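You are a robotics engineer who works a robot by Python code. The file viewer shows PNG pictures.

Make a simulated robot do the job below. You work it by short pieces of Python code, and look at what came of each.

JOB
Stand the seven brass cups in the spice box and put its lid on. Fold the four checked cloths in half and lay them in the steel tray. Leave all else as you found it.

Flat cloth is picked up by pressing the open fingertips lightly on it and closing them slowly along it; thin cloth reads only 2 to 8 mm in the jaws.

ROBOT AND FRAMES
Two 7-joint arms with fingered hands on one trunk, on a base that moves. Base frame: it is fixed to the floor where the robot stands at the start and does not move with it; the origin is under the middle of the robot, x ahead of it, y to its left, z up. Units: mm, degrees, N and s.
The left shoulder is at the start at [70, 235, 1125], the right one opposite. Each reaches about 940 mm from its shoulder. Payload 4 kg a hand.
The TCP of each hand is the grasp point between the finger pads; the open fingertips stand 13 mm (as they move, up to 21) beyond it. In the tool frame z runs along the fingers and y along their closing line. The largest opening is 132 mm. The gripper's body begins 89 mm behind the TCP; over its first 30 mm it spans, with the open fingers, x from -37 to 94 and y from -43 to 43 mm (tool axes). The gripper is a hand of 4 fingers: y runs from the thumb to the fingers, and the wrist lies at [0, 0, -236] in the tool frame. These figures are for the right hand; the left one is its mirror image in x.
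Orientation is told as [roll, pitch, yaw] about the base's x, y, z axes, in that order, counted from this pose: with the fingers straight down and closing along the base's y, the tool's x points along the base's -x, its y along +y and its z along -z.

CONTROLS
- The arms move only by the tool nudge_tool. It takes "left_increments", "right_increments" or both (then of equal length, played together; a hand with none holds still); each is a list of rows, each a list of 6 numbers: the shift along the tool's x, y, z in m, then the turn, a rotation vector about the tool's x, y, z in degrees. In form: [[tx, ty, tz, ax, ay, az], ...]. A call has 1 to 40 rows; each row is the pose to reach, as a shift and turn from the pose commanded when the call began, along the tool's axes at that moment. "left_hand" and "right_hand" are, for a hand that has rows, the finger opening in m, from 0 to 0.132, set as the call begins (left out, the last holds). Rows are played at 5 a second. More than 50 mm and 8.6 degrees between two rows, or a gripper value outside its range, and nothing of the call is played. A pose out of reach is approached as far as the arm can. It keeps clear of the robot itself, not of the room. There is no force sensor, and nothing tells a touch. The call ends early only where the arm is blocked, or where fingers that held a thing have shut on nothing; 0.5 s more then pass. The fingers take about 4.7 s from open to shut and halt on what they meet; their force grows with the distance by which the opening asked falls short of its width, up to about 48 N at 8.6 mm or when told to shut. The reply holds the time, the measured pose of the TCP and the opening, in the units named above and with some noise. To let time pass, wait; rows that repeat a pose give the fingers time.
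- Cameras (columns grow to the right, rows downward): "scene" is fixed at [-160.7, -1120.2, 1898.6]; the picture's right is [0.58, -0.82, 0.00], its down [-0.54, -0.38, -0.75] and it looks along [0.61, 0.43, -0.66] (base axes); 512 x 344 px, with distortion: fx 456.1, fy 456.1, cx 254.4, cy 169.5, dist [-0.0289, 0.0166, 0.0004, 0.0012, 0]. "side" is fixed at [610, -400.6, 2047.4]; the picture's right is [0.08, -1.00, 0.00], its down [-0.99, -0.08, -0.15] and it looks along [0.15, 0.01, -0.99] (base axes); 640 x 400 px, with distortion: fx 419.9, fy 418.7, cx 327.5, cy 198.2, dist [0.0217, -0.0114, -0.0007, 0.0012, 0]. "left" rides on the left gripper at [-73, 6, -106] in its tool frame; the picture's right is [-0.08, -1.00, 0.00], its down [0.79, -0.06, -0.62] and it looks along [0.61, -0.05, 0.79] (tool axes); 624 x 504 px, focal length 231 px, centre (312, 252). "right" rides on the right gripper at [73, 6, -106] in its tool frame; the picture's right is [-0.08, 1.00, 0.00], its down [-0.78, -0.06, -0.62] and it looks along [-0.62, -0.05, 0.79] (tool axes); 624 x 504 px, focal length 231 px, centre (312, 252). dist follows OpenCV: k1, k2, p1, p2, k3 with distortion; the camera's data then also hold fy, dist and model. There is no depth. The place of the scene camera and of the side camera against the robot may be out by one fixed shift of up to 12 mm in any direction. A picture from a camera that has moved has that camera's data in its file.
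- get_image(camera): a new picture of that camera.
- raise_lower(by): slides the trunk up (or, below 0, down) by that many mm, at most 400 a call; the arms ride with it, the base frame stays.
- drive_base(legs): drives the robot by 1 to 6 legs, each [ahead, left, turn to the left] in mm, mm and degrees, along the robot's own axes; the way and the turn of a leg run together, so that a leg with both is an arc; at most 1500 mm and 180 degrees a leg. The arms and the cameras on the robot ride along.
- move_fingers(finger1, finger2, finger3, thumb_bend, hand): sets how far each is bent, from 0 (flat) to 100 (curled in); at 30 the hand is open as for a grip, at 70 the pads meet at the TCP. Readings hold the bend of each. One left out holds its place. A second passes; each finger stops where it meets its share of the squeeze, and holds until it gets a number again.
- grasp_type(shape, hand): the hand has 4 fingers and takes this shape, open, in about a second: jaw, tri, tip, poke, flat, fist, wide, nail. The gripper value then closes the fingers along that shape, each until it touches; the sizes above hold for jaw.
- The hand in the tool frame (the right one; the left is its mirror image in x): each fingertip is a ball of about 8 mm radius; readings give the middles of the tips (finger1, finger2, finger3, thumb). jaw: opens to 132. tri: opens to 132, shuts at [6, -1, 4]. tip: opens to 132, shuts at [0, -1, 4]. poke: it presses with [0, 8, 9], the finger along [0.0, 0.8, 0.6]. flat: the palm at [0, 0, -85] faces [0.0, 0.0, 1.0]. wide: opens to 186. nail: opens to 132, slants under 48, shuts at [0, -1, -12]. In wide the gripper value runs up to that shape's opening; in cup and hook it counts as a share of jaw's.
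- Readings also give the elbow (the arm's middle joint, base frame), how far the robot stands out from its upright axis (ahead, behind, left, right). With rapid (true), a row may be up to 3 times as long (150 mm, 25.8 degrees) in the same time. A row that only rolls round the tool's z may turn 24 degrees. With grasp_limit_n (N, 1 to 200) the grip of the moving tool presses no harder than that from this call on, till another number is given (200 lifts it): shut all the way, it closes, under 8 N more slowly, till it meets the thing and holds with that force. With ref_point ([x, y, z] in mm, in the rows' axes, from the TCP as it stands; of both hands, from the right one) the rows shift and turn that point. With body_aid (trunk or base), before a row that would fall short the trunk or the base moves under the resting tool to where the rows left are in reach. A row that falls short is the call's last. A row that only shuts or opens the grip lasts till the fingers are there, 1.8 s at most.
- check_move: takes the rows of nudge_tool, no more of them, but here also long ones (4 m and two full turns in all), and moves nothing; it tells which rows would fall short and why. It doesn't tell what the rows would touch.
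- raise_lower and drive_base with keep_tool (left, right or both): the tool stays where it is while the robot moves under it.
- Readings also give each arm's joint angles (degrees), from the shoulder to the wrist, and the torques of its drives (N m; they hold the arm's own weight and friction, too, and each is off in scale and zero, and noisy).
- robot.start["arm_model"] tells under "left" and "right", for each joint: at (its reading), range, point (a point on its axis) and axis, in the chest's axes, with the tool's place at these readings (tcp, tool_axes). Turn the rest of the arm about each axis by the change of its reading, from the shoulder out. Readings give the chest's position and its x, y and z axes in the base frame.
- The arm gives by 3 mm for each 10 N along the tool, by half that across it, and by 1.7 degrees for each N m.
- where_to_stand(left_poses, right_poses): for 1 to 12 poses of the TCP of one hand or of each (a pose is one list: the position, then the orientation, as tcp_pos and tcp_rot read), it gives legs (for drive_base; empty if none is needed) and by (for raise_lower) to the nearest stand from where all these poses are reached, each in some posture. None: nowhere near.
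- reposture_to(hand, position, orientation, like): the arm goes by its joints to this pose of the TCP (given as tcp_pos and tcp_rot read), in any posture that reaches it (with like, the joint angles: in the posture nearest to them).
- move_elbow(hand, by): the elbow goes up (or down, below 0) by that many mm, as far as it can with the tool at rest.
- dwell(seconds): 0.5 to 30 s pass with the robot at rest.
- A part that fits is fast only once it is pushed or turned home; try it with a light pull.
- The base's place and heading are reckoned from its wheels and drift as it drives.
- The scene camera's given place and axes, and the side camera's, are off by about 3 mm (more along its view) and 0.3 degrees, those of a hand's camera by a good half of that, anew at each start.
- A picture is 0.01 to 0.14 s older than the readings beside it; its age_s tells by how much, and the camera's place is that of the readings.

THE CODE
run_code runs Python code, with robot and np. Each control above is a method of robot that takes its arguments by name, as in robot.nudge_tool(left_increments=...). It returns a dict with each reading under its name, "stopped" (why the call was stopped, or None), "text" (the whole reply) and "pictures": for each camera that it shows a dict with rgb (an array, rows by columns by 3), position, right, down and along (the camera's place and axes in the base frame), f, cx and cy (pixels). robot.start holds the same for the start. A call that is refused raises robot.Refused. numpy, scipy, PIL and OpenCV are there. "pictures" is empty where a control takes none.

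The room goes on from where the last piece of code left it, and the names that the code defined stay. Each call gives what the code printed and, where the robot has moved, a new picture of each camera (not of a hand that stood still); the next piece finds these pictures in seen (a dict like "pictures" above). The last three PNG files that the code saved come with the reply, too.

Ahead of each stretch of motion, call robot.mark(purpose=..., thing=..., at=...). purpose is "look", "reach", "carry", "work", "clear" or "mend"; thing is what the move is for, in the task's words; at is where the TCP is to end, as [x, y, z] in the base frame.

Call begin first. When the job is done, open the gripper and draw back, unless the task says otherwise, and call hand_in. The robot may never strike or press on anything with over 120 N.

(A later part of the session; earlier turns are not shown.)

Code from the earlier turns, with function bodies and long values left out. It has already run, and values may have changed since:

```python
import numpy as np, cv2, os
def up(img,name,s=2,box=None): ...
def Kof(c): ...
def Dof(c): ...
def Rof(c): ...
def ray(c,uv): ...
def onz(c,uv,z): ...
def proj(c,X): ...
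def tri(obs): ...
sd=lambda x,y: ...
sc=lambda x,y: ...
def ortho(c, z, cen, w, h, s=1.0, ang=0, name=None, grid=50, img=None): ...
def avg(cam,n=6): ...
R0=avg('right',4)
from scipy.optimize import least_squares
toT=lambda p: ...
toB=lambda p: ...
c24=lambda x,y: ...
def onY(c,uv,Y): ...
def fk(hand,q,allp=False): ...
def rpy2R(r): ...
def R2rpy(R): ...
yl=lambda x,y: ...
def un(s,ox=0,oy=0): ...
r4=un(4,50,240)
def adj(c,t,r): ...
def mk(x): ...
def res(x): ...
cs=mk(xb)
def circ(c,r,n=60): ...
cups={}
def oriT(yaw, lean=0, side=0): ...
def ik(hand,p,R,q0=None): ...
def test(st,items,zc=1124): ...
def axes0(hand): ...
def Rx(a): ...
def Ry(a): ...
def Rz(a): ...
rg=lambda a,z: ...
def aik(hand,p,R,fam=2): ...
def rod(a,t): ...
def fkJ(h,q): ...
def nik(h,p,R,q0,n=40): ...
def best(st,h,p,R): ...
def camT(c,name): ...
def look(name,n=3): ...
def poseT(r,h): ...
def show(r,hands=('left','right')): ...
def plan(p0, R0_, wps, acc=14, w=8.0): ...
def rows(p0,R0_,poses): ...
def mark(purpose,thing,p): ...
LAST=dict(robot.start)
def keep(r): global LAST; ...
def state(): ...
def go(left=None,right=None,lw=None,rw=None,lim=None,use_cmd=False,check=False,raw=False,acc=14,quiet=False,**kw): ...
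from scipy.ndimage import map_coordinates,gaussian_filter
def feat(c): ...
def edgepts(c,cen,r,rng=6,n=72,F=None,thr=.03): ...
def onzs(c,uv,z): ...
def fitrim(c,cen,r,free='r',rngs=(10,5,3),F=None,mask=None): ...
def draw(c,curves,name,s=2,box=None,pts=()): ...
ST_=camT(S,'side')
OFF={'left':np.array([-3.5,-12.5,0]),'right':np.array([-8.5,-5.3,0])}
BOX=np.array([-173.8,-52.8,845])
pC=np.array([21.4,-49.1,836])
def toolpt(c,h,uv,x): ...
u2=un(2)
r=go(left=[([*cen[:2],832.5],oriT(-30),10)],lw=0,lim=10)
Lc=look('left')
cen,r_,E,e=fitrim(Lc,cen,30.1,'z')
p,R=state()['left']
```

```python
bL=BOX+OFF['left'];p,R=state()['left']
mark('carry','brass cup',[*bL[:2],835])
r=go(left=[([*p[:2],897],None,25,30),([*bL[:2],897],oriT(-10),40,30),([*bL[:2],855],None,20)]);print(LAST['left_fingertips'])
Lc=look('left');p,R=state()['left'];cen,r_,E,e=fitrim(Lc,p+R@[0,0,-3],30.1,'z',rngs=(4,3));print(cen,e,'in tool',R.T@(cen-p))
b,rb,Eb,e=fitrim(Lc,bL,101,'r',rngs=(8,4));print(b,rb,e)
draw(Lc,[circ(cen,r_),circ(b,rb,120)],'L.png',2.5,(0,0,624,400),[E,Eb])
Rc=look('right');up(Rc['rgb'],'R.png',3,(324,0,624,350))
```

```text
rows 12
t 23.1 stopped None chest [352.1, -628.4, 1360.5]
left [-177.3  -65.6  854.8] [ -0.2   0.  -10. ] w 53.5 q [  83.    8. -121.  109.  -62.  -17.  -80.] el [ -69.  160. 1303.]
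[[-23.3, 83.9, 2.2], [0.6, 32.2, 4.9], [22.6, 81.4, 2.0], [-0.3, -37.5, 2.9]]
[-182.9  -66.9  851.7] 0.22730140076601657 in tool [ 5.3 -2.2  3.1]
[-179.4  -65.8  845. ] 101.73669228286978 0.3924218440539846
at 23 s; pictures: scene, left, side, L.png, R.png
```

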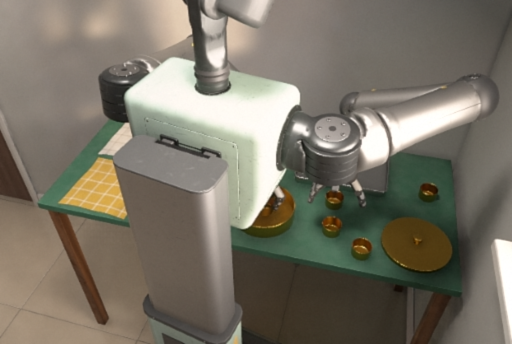

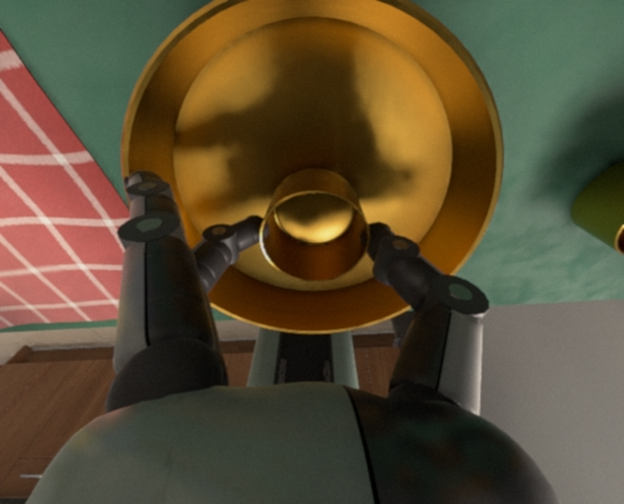

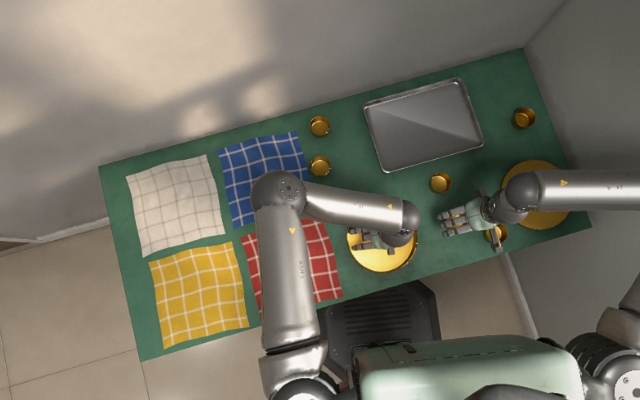

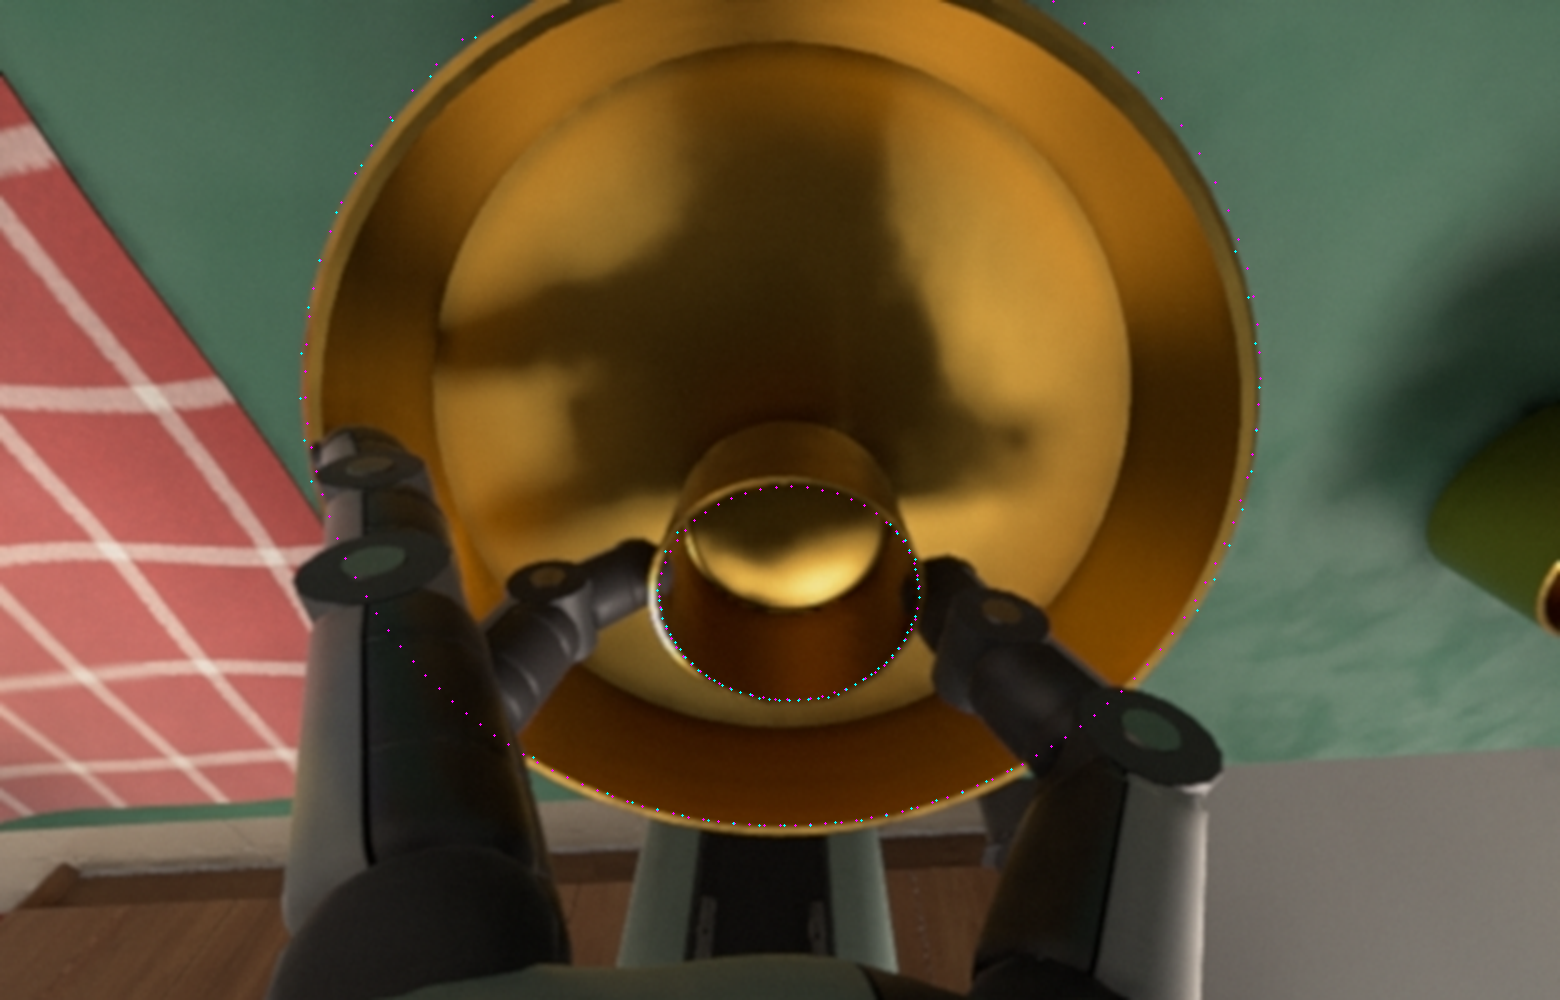

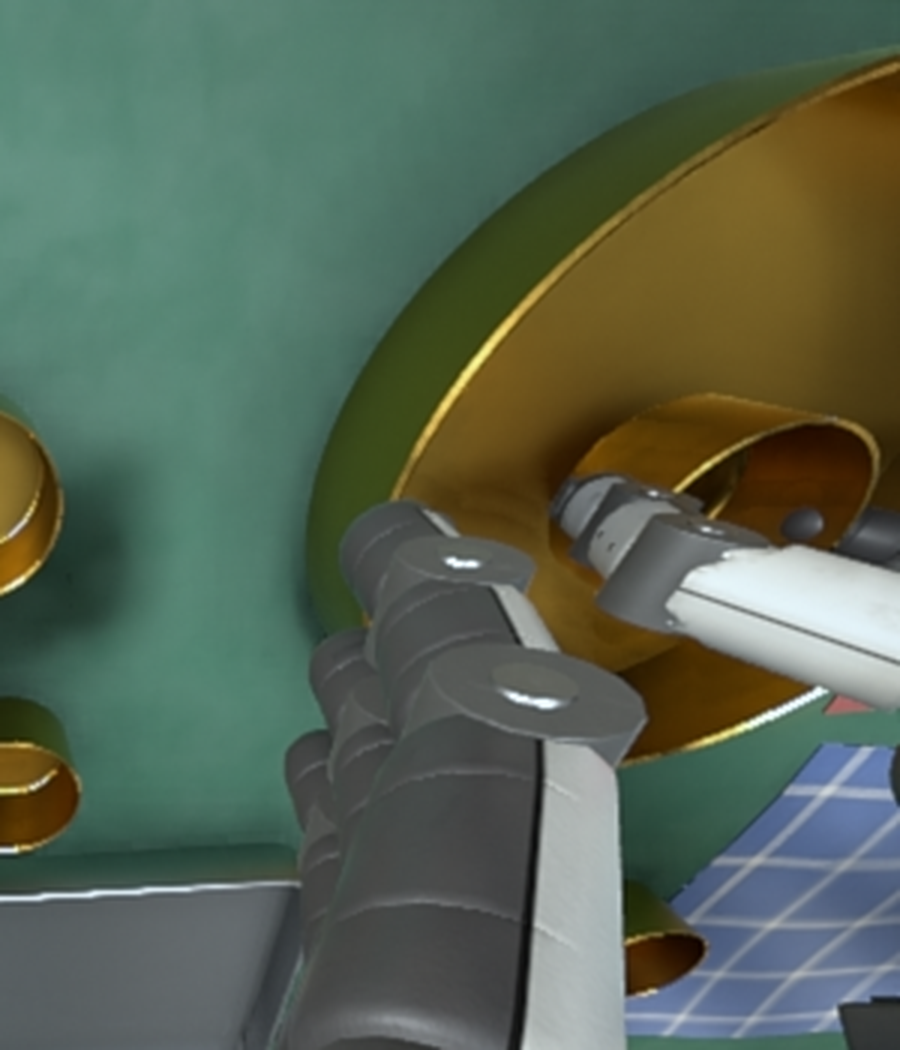

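```python
print(LAST['left_bend'])
def featB(c):
    a=gaussian_filter(c['rgb'].astype(float),(.6,.6,0));return (a[...,0]-a[...,2])/(a[...,0]+a[...,2]+20)
def fitfull(c,cen,r,F,rngs=(8,4,3),mask=None,n=120):
    x=np.r_[cen,r]
    for rng in rngs:
        E=edgepts(c,x[:3],x[3],rng,n,F=F,thr=.08)
        if mask is not None: E=E[mask(E)]
        s=least_squares(lambda x:np.r_[np.linalg.norm(onzs(c,E,x[2])[:,:2]-x[:2],axis=1)-x[3],(x[3]-r)*5],x,loss='cauchy',f_scale=.5);x=s.x
    return x,E,np.median(np.abs(s.fun))
x,Eb,e=fitfull(Lc,bL,101,featB(Lc),mask=lambda E:(E[:,0]>200)|(E[:,1]<40));print(x,e)
u25=un(2.5)
fl=np.array([u25(*p) for p in[(433,380),(445,280),(520,140),(650,65),(780,42),(930,70),(1060,175),(1130,380),(1110,510),(1060,600),(790,727),(680,715),(900,712)]])
inn=np.array([u25(*p) for p in[(322,380),(340,260),(440,110),(570,5),(1000,5),(1130,120),(1240,380),(1225,510),(790,826),(600,793),(980,785)]])
for nm,E_,zs in(('floor',fl,(797,800,803)),('inner',inn,(x[2],))):
    for z in zs:
        s=least_squares(lambda y:np.linalg.norm(onzs(Lc,E_,z)[:,:2]-y[:2],axis=1)-y[2],[*bL[:2],97]);print(nm,z,s.x,np.abs(s.fun).mean())
draw(Lc,[circ(x[:3],x[3],120),circ(p+R@[0,0,-3],30.1)],'L.png',2.5,(0,0,624,400),[Eb])
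r=keep(robot.move_fingers(finger1=0,finger3=0,hand='left'));print(LAST['left_bend'],LAST['left_fingertips'],LAST['left_gripper_width'],LAST['time_s'])
```

```text
[18.0, 55.0, 22.0, 53.0]
[-180.7  -66.6  844.9  101. ] 0.23782685125929248
floor 797 [-183.6  -65.6  101.8] 0.7118266577937723
floor 800 [-182.1  -65.8   99.9] 0.6988133727269303
floor 803 [-180.7  -65.9   98.1] 0.6858001008142295
inner 844.8773613744411 [-181.6  -65.2  100.3] 0.45581598649346494
[19.0, 55.0, 11.0, 53.0] [[-23.1, 83.1, 1.4], [0.6, 32.2, 4.9], [23.1, 92.2, -4.1], [-0.3, -37.5, 2.9]] 107.6 24.0
at 24 s; pictures: scene, left, side, L.png
```

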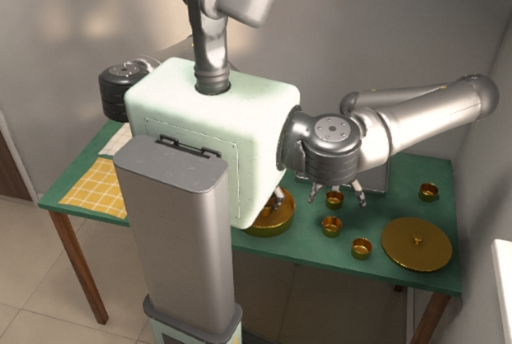

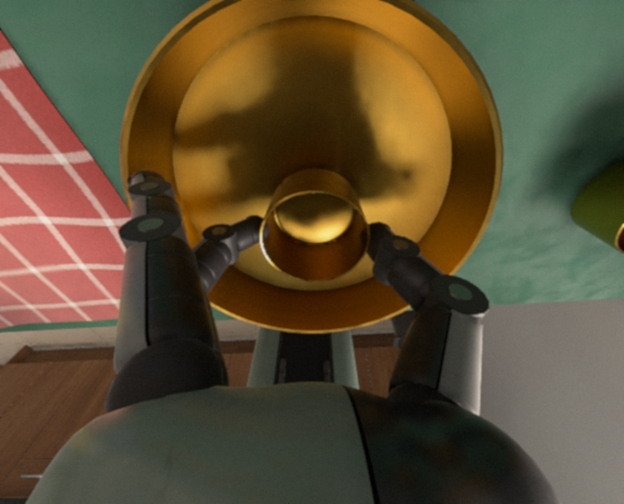

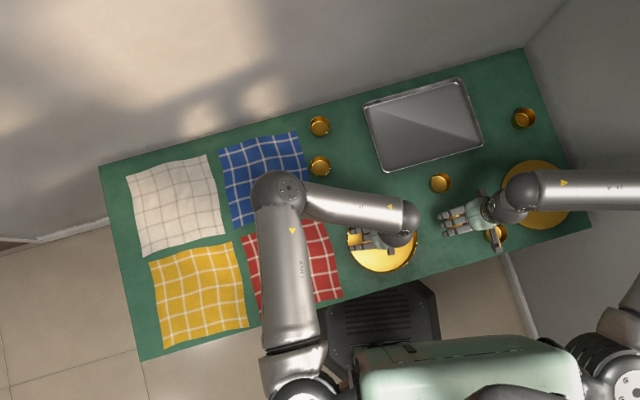

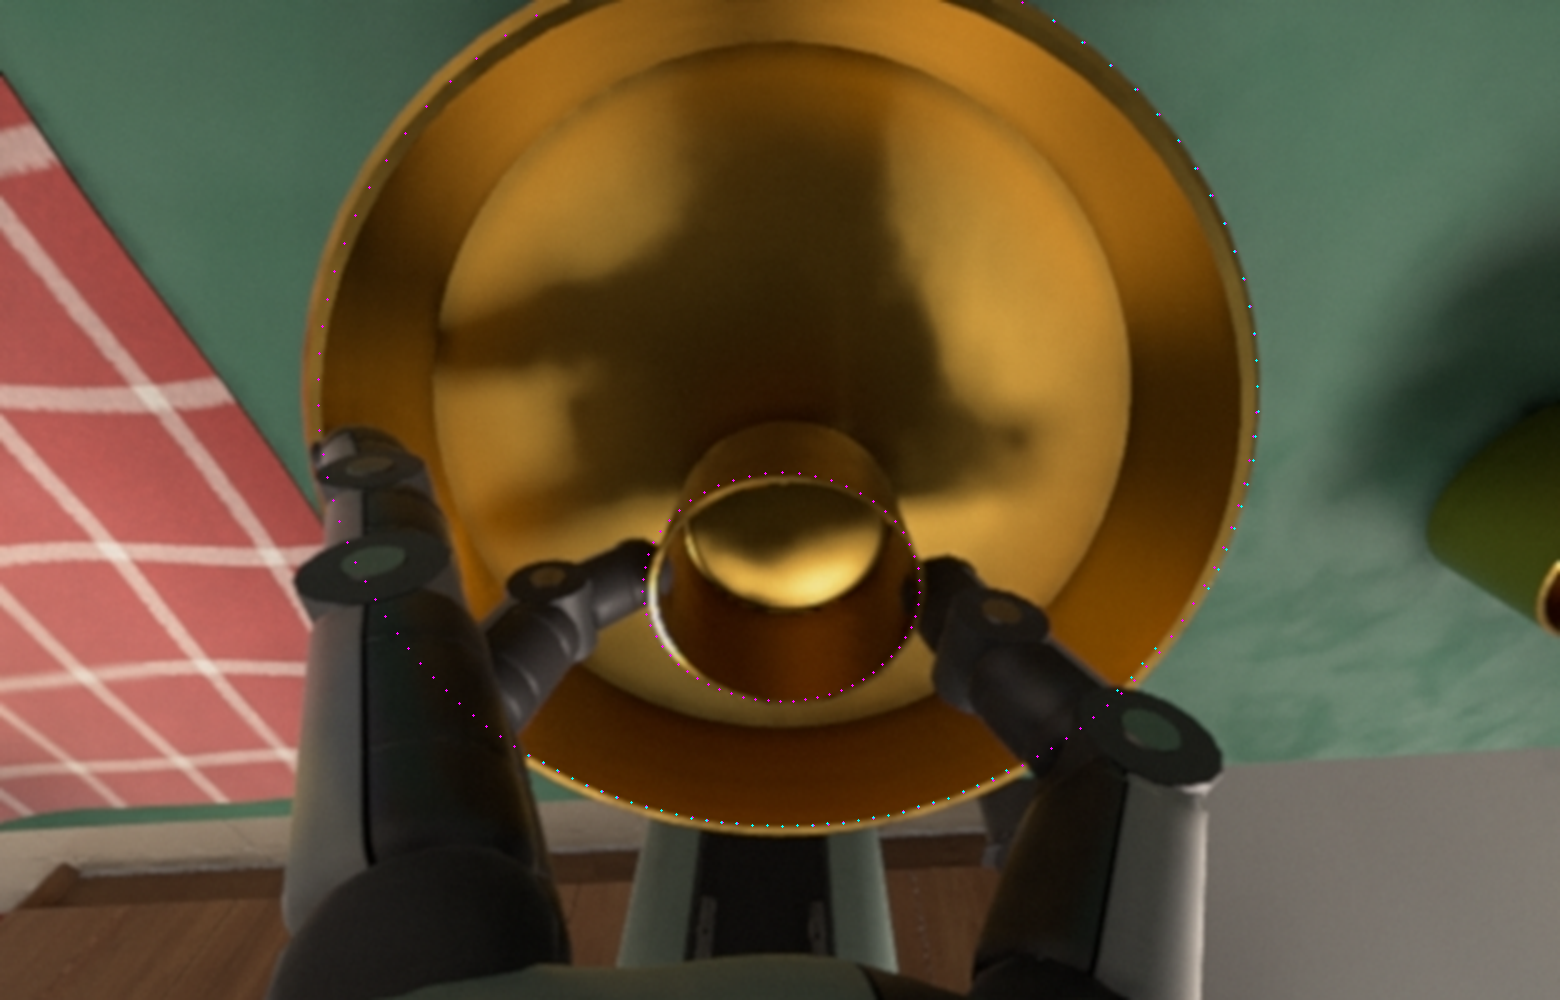

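```python
print(r['text'][:900])
Rc2=look('right');Lc2=look('left');S2=look('side')
print(fitrim(Rc2,[-182.4,-59.8,845],99,rngs=(4,3))[:2],fitrim(S2,BOX,101.8,rngs=(2,))[:2])
up(Lc2['rgb'],'L.png',6,(90,130,290,330));up(S2['rgb'],'S.png',9,(330,185,450,285))
# rim height from the start picture of the right camera
R0T=camT(cs['R'],'x');R0T['rgb']=R0['rgb']
for z in(843,846,849,852):
    pts=np.array([r4(*q) for q in[(806,455),(850,375),(940,338),(1030,328),(1130,340),(1220,385),(1264,455),(1230,515),(1150,556),(1030,572),(900,548),(830,505)]])
    s=least_squares(lambda y:np.linalg.norm(onzs(R0T,pts,z)[:,:2]-y[:2],axis=1)-y[2],[*BOX[:2],97]);print(z,s.x,np.abs(s.fun).mean())
```

```text
time_s: 24.0
left_tcp_pos: [686.7, -554.1, 855.0]
left_tcp_rot: [-0.3, 0.0, 10.5]
left_gripper_width: 107.6
left_shape: fingers
left_bend: [19.0, 55.0, 11.0, 53.0]
left_fingertips: [[-23.1, 83.1, 1.4], [0.6, 32.2, 4.9], [23.1, 92.2, -4.1], [-0.3, -37.5, 2.9]]
left_joint angles: [83.0, 7.5, -120.5, 109.2, -61.7, -16.7, -80.3]
left_joint torques: [15.27, -1.02, 6.98, 2.87, -0.29, -0.06, 0.01]
left_elbow: [709.1, -304.1, 1303.0]
right_tcp_pos: [745.2, -764.9, 945.2]
right_tcp_rot: [0.0, 0.2, 20.1]
right_gripper_width: 132.0
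right_shape: jaw
right_bend: [30.0, 30.0, 30.0, 30.0]
right_fingertips: [[23.2, 74.6, 5.6], [0.3, 73.8, 5.0], [-23.4, 74.0, 5.1], [-0.1, -75.7, 4.5]]
right_joint angles: [98.1, 43.9, -122.7, 130.0, -65.2, -12.3, 71.9]
right_joint torques: [12.55, -0.72, 5.2, 0.91, 0.04, 0.01, -0.02]
right_elbow: [762.1, -1017.0, 1382.0]
trunk travel left (down, up): [-840.0, 100.0]
robot
(array([-182.2,  -60.7,  845. ]), np.float64(98.363847560626)) (array([-175. ,  -52.1,  845. ]), np.float64(100.33948224364326))
843 [-165.7  -58.7  103.6] 1.1659162120812578
846 [-170.8  -56.2  102.2] 1.1494083040426066
849 [-176.   -53.6  100.7] 1.1329003759874372
852 [-181.1  -51.1   99.2] 1.1163924854766296
at 24 s; pictures: L.png, S.png
```

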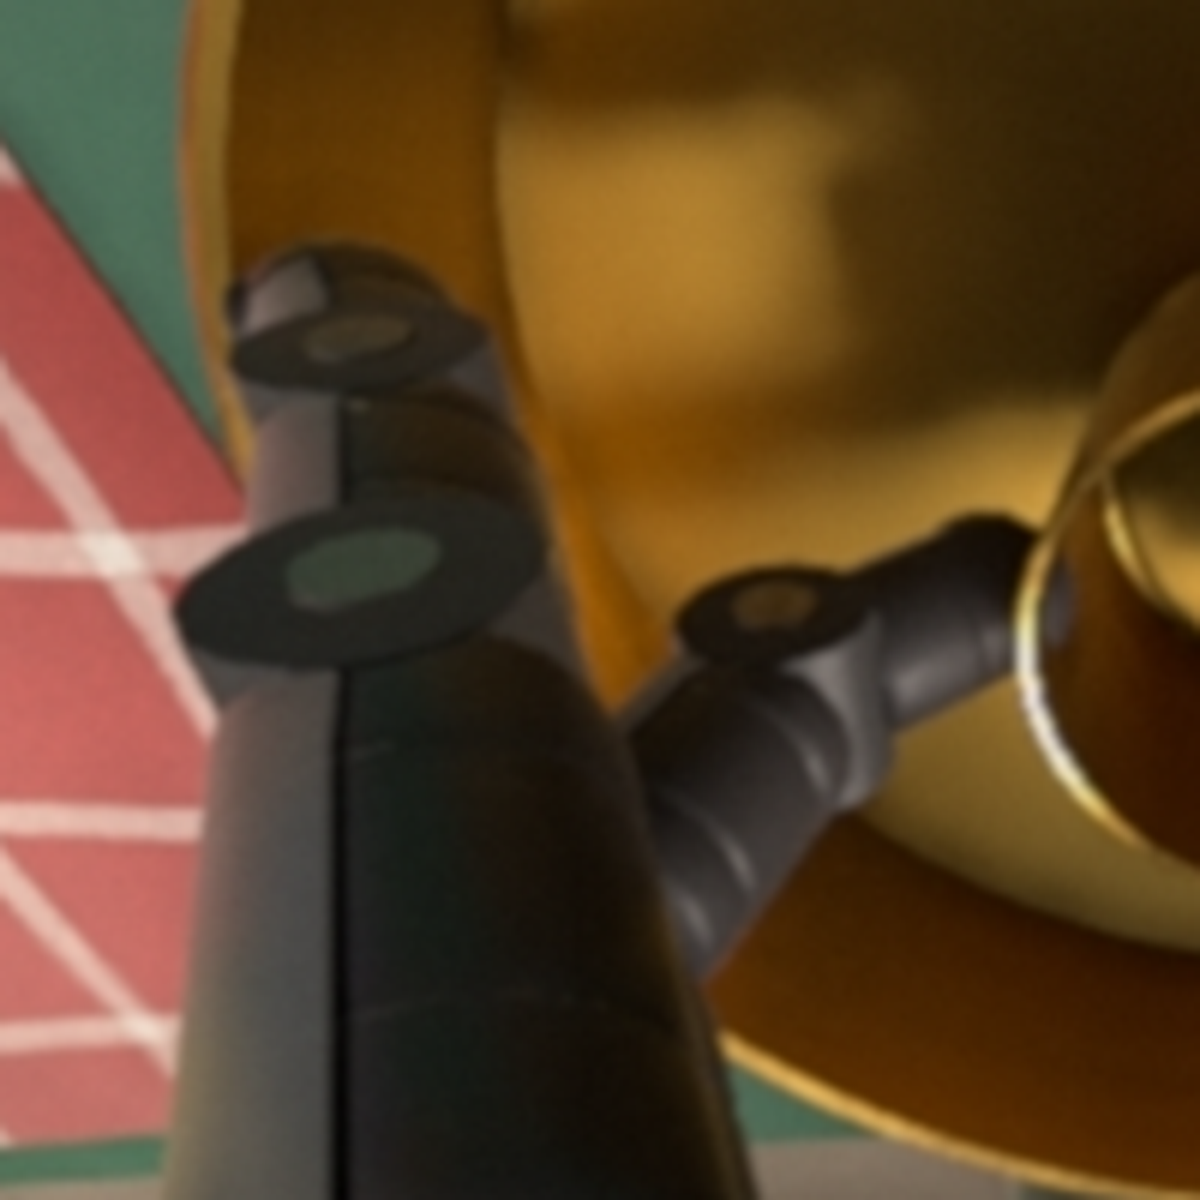

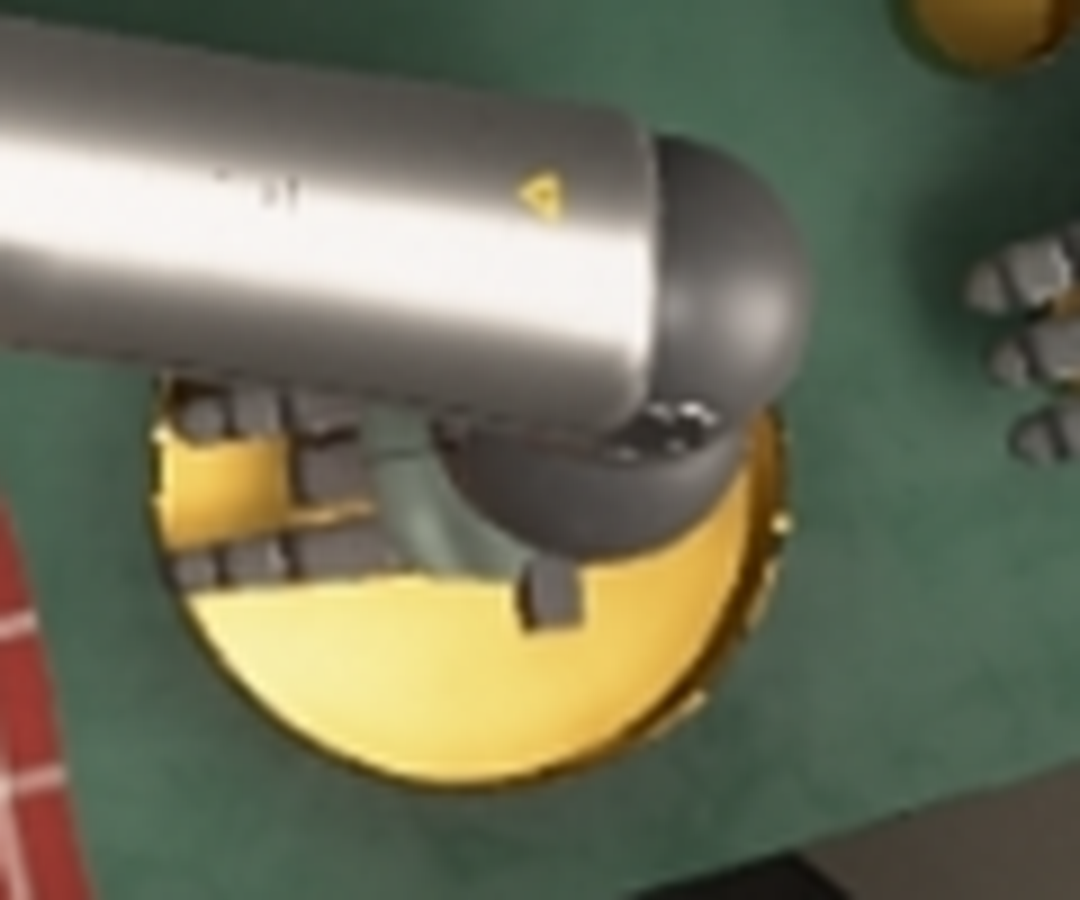

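```python
r=keep(robot.move_fingers(finger1=34,finger3=34,hand='left'));print(LAST['left_bend'],LAST['left_fingertips'])
r=go(left=[([-180.3,-65.2,836.5],oriT(-10),10)]);print(LAST['left_fingertips'],LAST['left_joint torques'])
Lc=look('left');p,R=state()['left'];up(Lc['rgb'],'L.png',2.5,(0,0,624,400))
Rc=look('right');up(Rc['rgb'],'R.png',5,(420,80,624,260))
```

```text
[22.0, 55.0, 14.0, 53.0] [[-23.0, 80.5, 3.9], [0.6, 32.2, 4.9], [23.5, 90.3, -1.8], [-0.3, -37.5, 2.9]]
rows 3
t 26.1 stopped None chest [352.1, -630.6, 1360.7]
left [-179.5  -68.7  843. ] [  2.8   0.4 -10.1] w 106.3 q [  82.    4. -122.  106.  -63.  -15.  -79.] el [ -73.  138. 1297.]
[[-21.9, 83.5, 1.9], [-0.2, 36.5, 4.9], [22.5, 93.7, -5.3], [0.3, -34.5, 2.7]] [9.74, 1.15, -0.18, 2.62, -1.15, 0.23, 0.15]
at 26 s; pictures: scene, left, side, L.png, R.png
```

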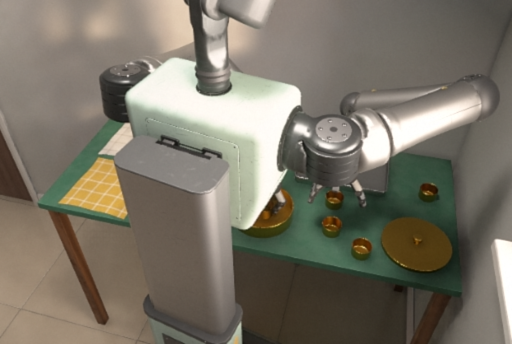

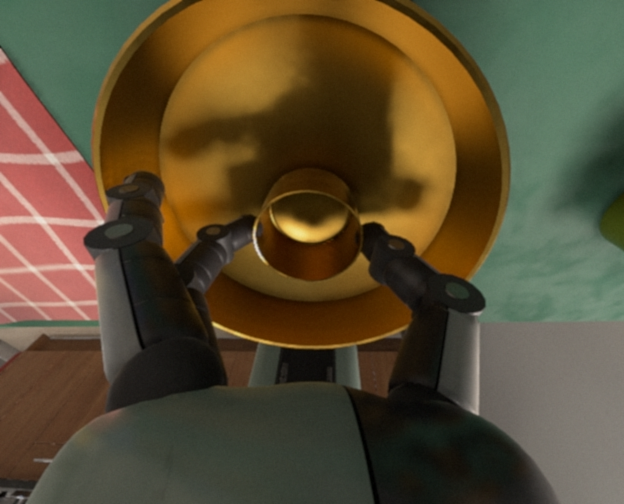

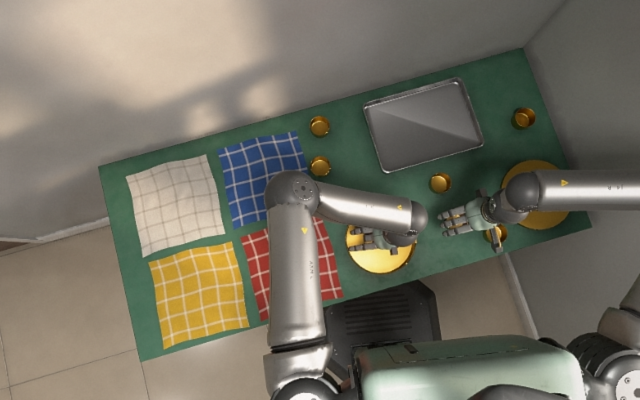

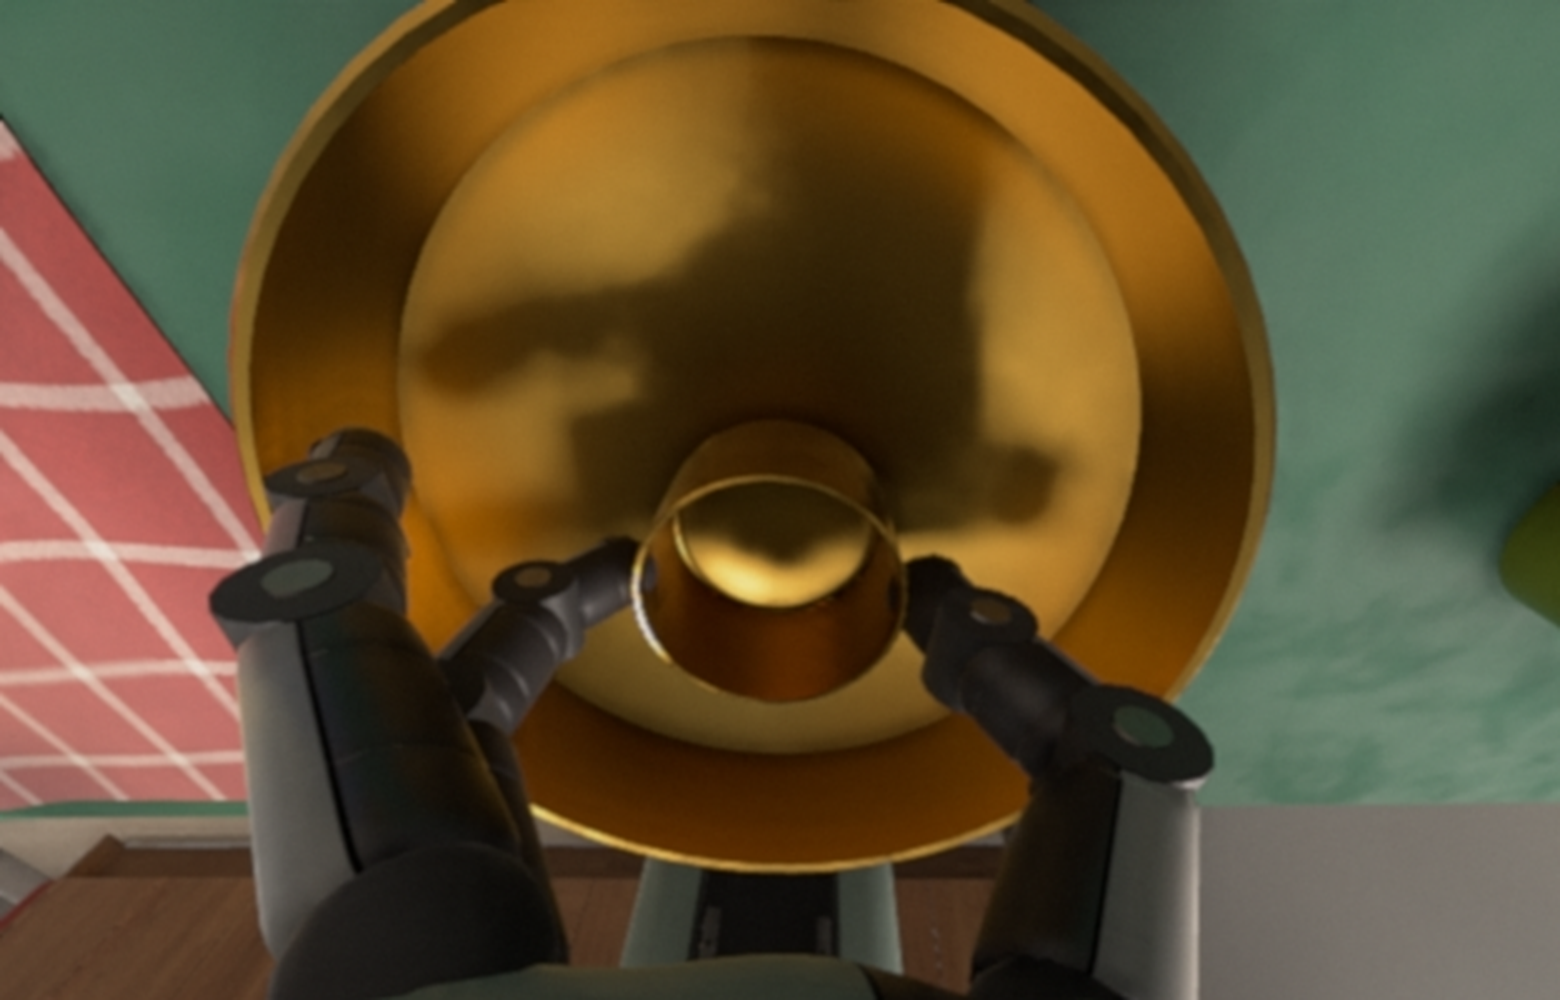

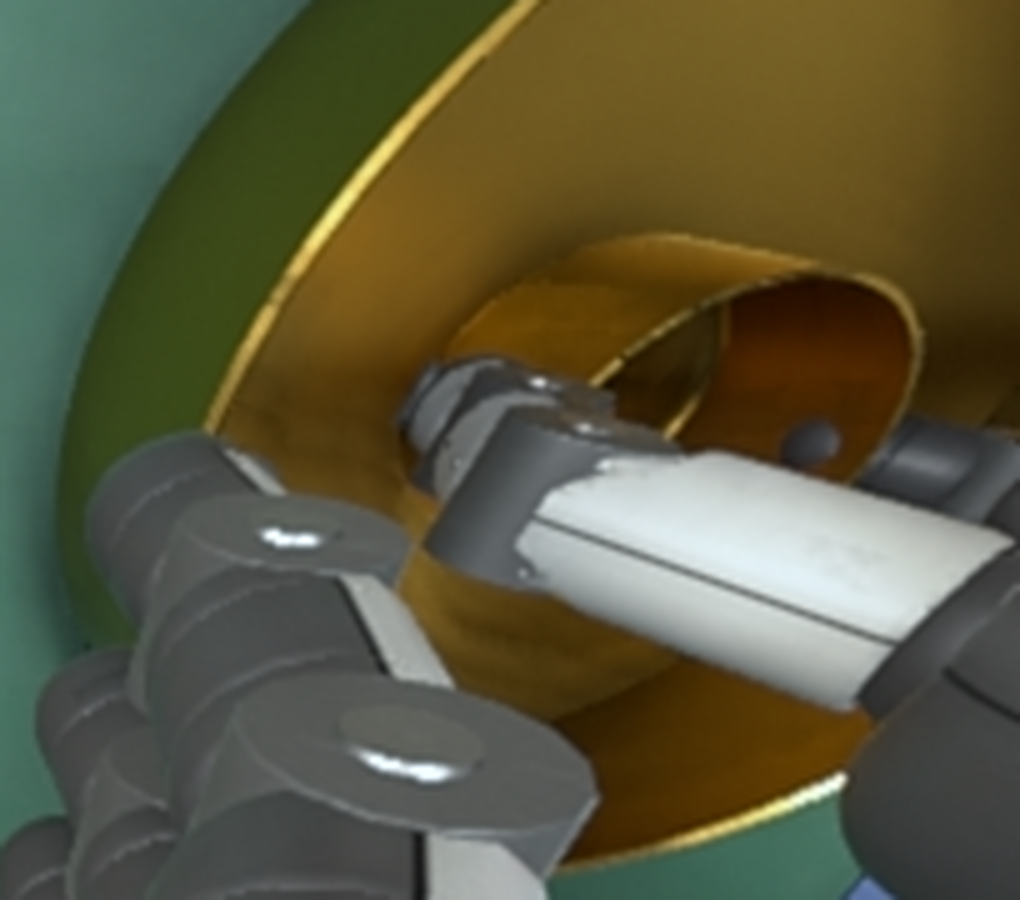

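```python
mark('mend','brass cup',[-180.3,-63,868])
r=go(left=[([-180.3,-63,868],oriT(-10),15)]);print(LAST['left_bend'],LAST['left_fingertips'],LAST['left_joint torques'])
Lc=look('left');up(Lc['rgb'],'L.png',2.5,(0,0,624,400))
```

```text
rows 3
t 27.5 stopped None chest [351.6, -627.9, 1360.2]
left [-181.4  -57.9  861.1] [-2.5 -0.5 -9.6] w 99.7 q [  84.   10. -121.  113.  -59.  -19.  -80.] el [ -67.  178. 1308.]
[25.0, 52.0, 12.0, 55.0] [[-23.2, 79.3, 2.8], [0.4, 37.4, 5.5], [22.8, 92.2, -3.3], [0.0, -33.4, 2.9]] [14.7, -0.9, 6.81, 3.21, -0.17, -0.21, -0.01]
at 27 s; pictures: scene, left, side, L.png
```

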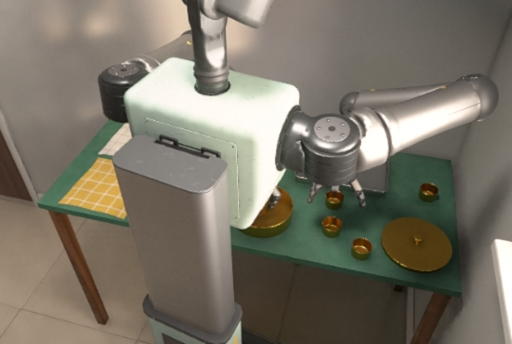

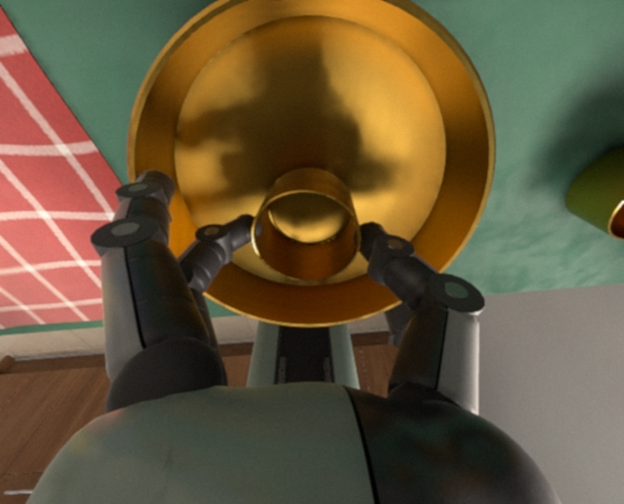

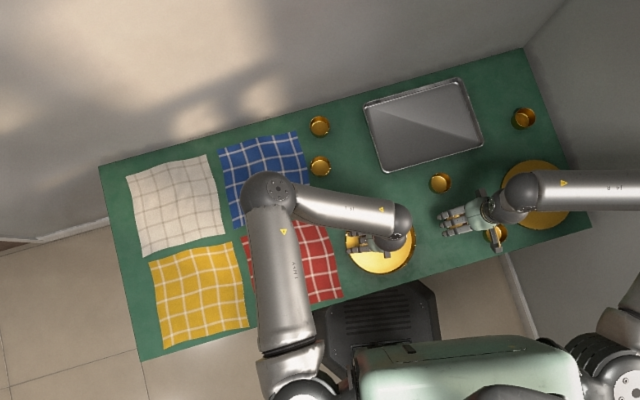

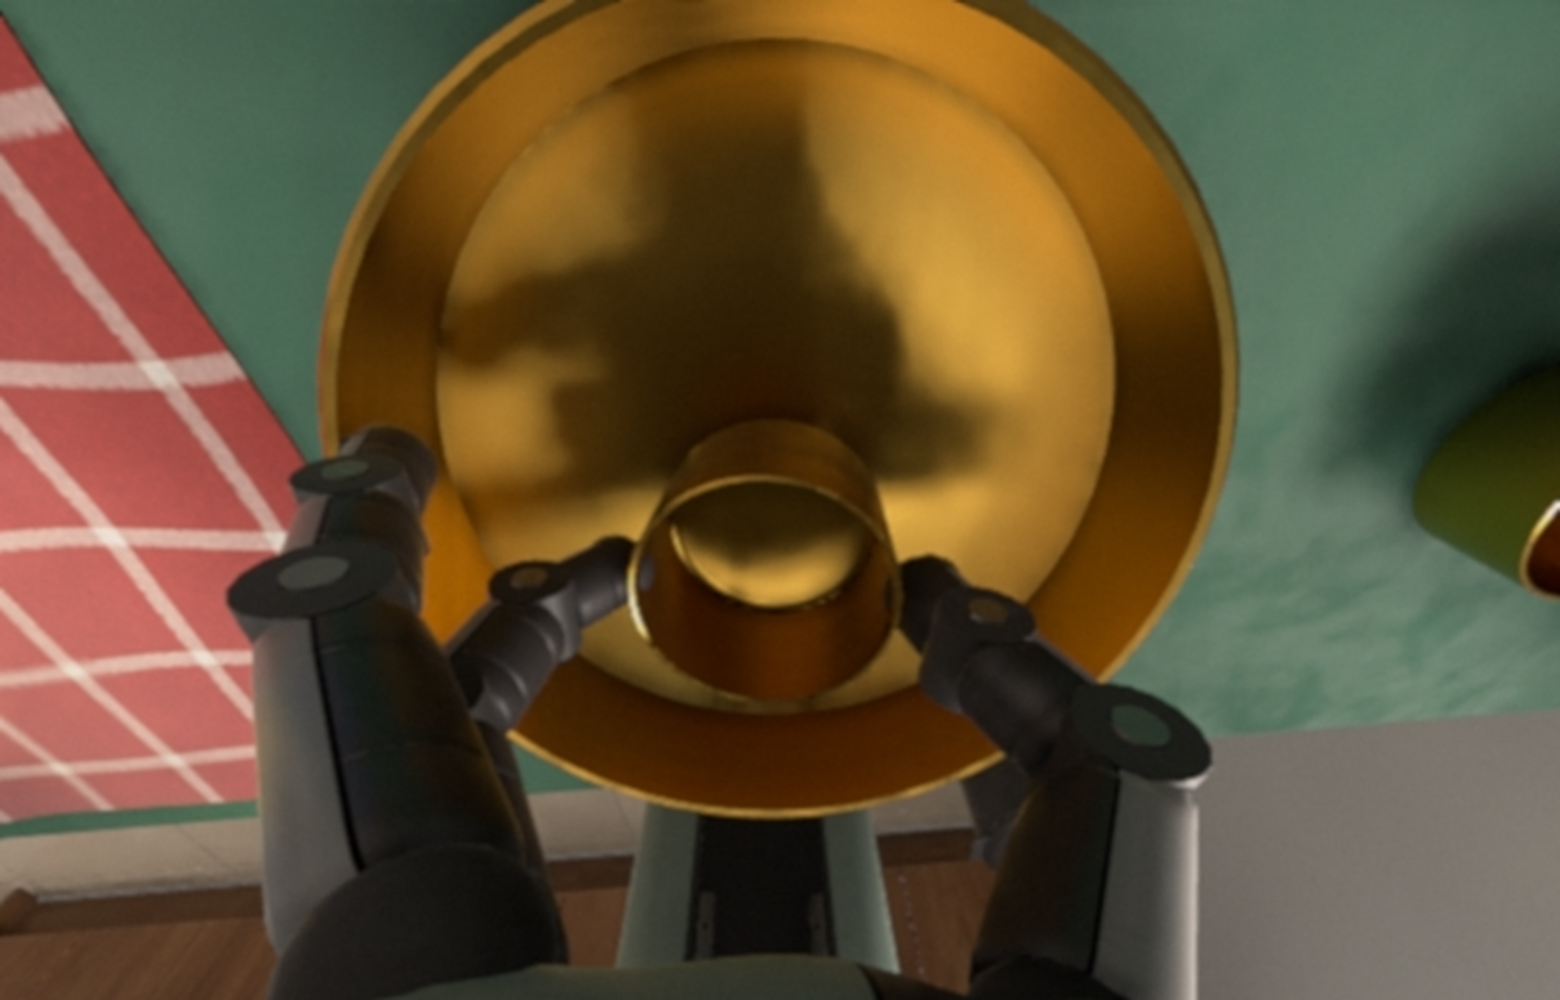

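```python
r=go(left=[([-180.3,-63,866],oriT(-10),15)]);print(LAST['left_bend'],LAST['left_fingertips'],LAST['left_joint torques'])
r=keep(robot.move_fingers(finger1=36,finger3=36,hand='left'));print(LAST['left_bend'],LAST['left_fingertips'])
Lc=look('left');up(Lc['rgb'],'L.png',2.5,(0,0,624,400))
```

```text
rows 2
t 28.4 stopped None chest [352.0, -628.1, 1360.2]
left [-179.9  -63.9  866. ] [ -0.2   0.1 -10.1] w 99.7 q [  85.    8. -120.  111.  -62.  -16.  -79.] el [ -68.  161. 1313.]
[25.0, 52.0, 15.0, 55.0] [[-23.2, 79.3, 2.8], [0.4, 37.4, 5.5], [23.8, 89.5, -1.2], [0.0, -33.4, 2.9]] [15.29, -0.59, 7.02, 2.92, -0.24, -0.19, -0.01]
[25.0, 52.0, 18.0, 55.0] [[-23.2, 79.3, 2.8], [0.4, 37.4, 5.5], [23.3, 86.0, 0.1], [0.0, -33.4, 2.9]]
at 29 s; pictures: scene, left, side, L.png
```

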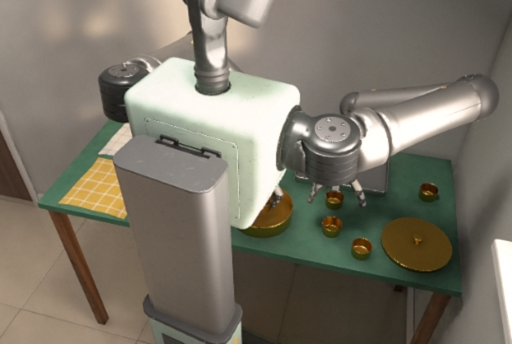

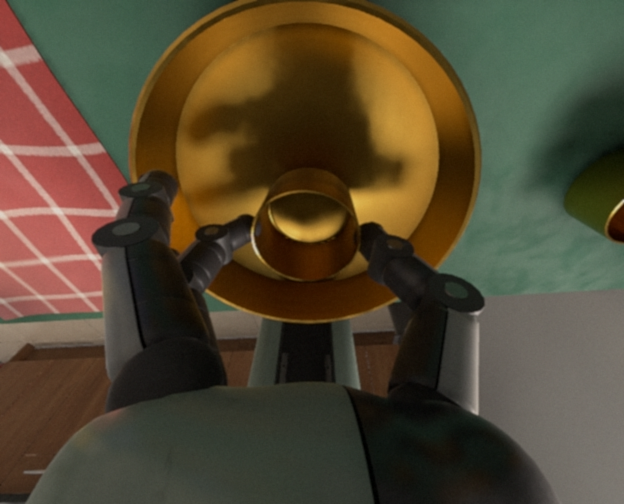

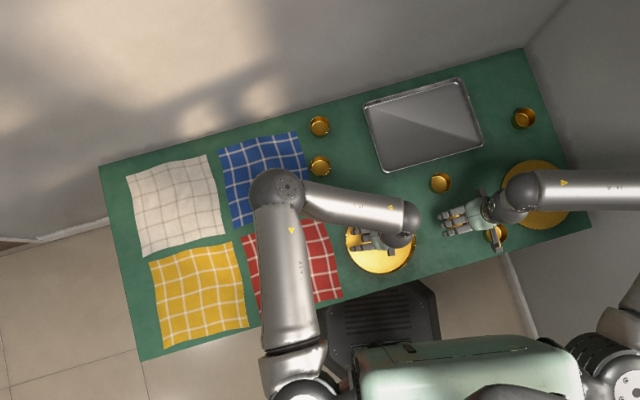

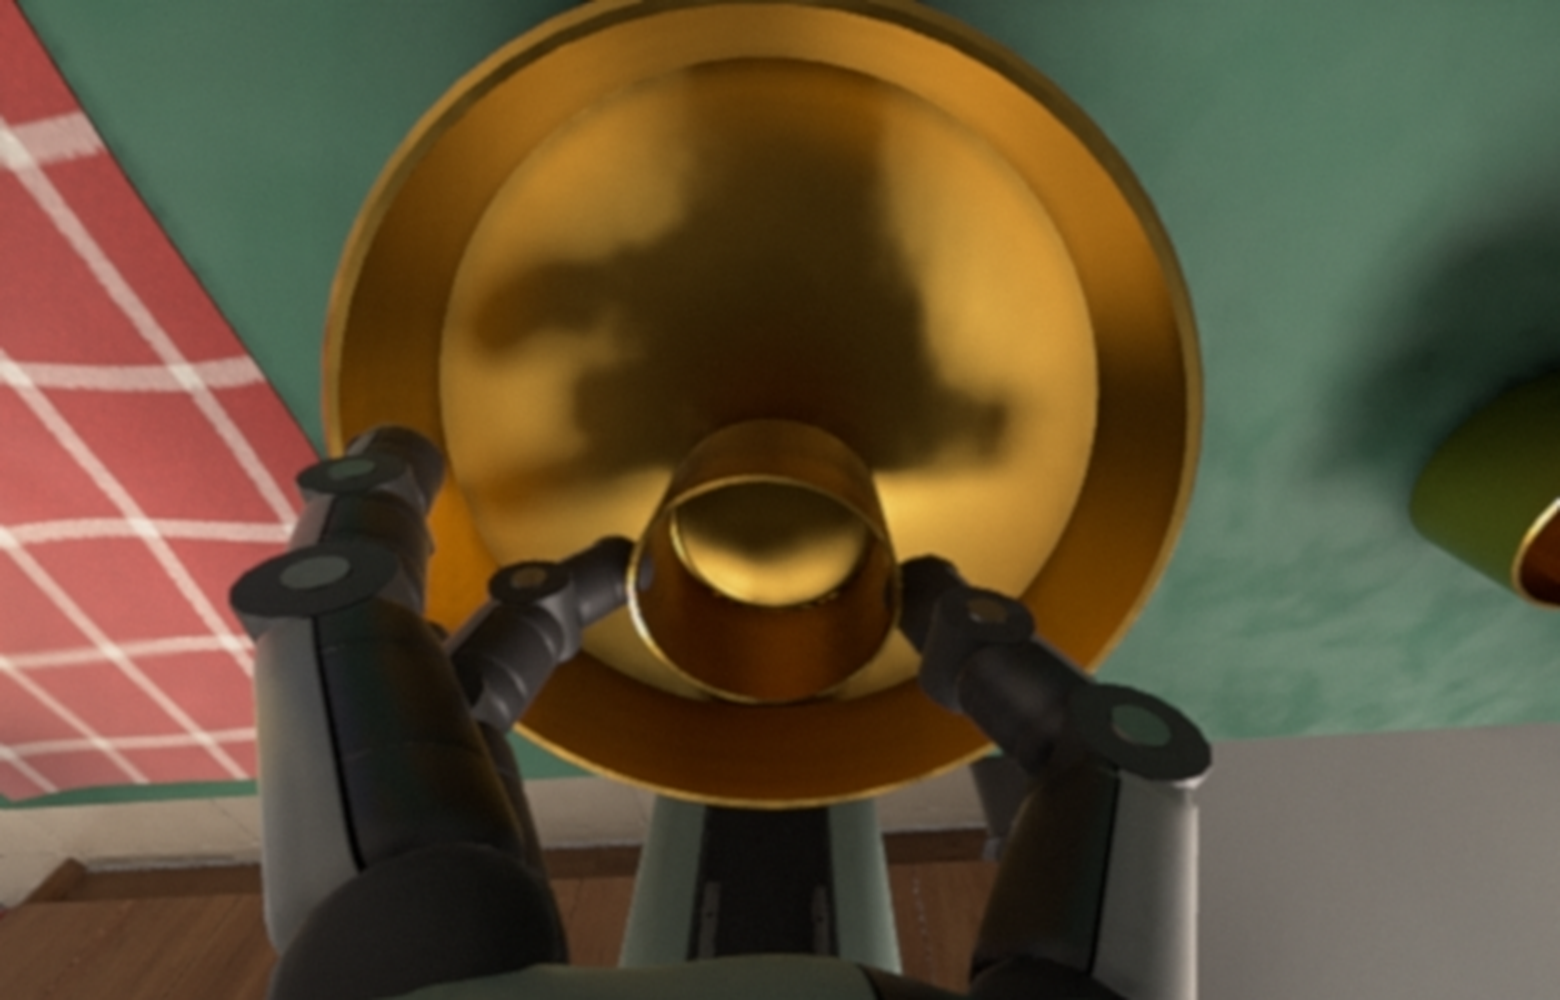

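```python
from scipy.optimize import minimize
def grads(c,s=.8):
    a=np.sqrt(c['rgb'].astype(float)+4);return np.stack([gaussian_filter(a[...,k],s,order=(0,1)) for k in range(3)],0),np.stack([gaussian_filter(a[...,k],s,order=(1,0)) for k in range(3)],0)
def cscore(c,G,X):
    p=proj(c,X);t=np.roll(p,-1,0)-np.roll(p,1,0);nn=np.c_[t[:,1],-t[:,0]];nn/=np.linalg.norm(nn,axis=1)[:,None]
    v=sum((map_coordinates(G[0][k],[p[:,1],p[:,0]],order=1)*nn[:,0]+map_coordinates(G[1][k],[p[:,1],p[:,0]],order=1)*nn[:,1])**2 for k in range(3))
    return np.mean(np.minimum(v,1.)**.35)
def fitmodel(c,x0,fun,step,n=12,s=.8,seed=0):
    G=grads(c,s);rs=np.random.RandomState(seed);x0=np.array(x0,float);step=np.array(step,float)
    f=lambda y:-sum(cscore(c,G,X) for X in fun(x0+y*step))
    cand=[np.zeros(len(x0))]+[rs.uniform(-1,1,len(x0)) for _ in range(60*len(x0))];cand.sort(key=f)
    res=[minimize(f,y,method='Nelder-Mead',options=dict(initial_simplex=np.vstack([y,y+.25*np.eye(len(y))]),xatol=.01,fatol=1e-4)) for y in cand[:n]]
    b=min(res,key=lambda r:r.fun);return x0+b.x*step,-b.fun
r=keep(robot.dwell(seconds=2));print(LAST['left_bend'],LAST['left_fingertips'])
Lc=look('left')
boxm=lambda x:[circ([x[0],x[1],x[2]],x[3],120),circ([x[0],x[1],x[2]],x[3]-x[4],120),circ([x[0],x[1],x[5]],x[3]-x[4],120)]
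x,sc_=fitmodel(Lc,[-180,-60,848,101.5,3,802],boxm,[3,3,2,1,.7,2]);print(x,sc_)
p,R=state()['left'];xc,sc_=fitmodel(Lc,[*(p+R@[0,2,-3])],lambda x:[circ(x,30),circ(x,28.5)],[2,2,2]);print(xc,R.T@(xc-p),sc_)
draw(Lc,boxm(x)+[circ(xc,30)],'L.png',2.5,(0,0,624,400))
```

```text
[25.0, 52.0, 19.0, 55.0] [[-23.2, 79.3, 2.8], [0.4, 37.4, 5.5], [22.8, 84.5, 0.1], [0.0, -33.4, 2.9]]
[-182.4  -59.7  849.4   99.3    2.9  802.9] 2.40290919430875
[-179.6  -60.   869.2] [ 0.3  3.9 -3.5] 1.8146789360338593
at 31 s; pictures: scene, side, L.png
```

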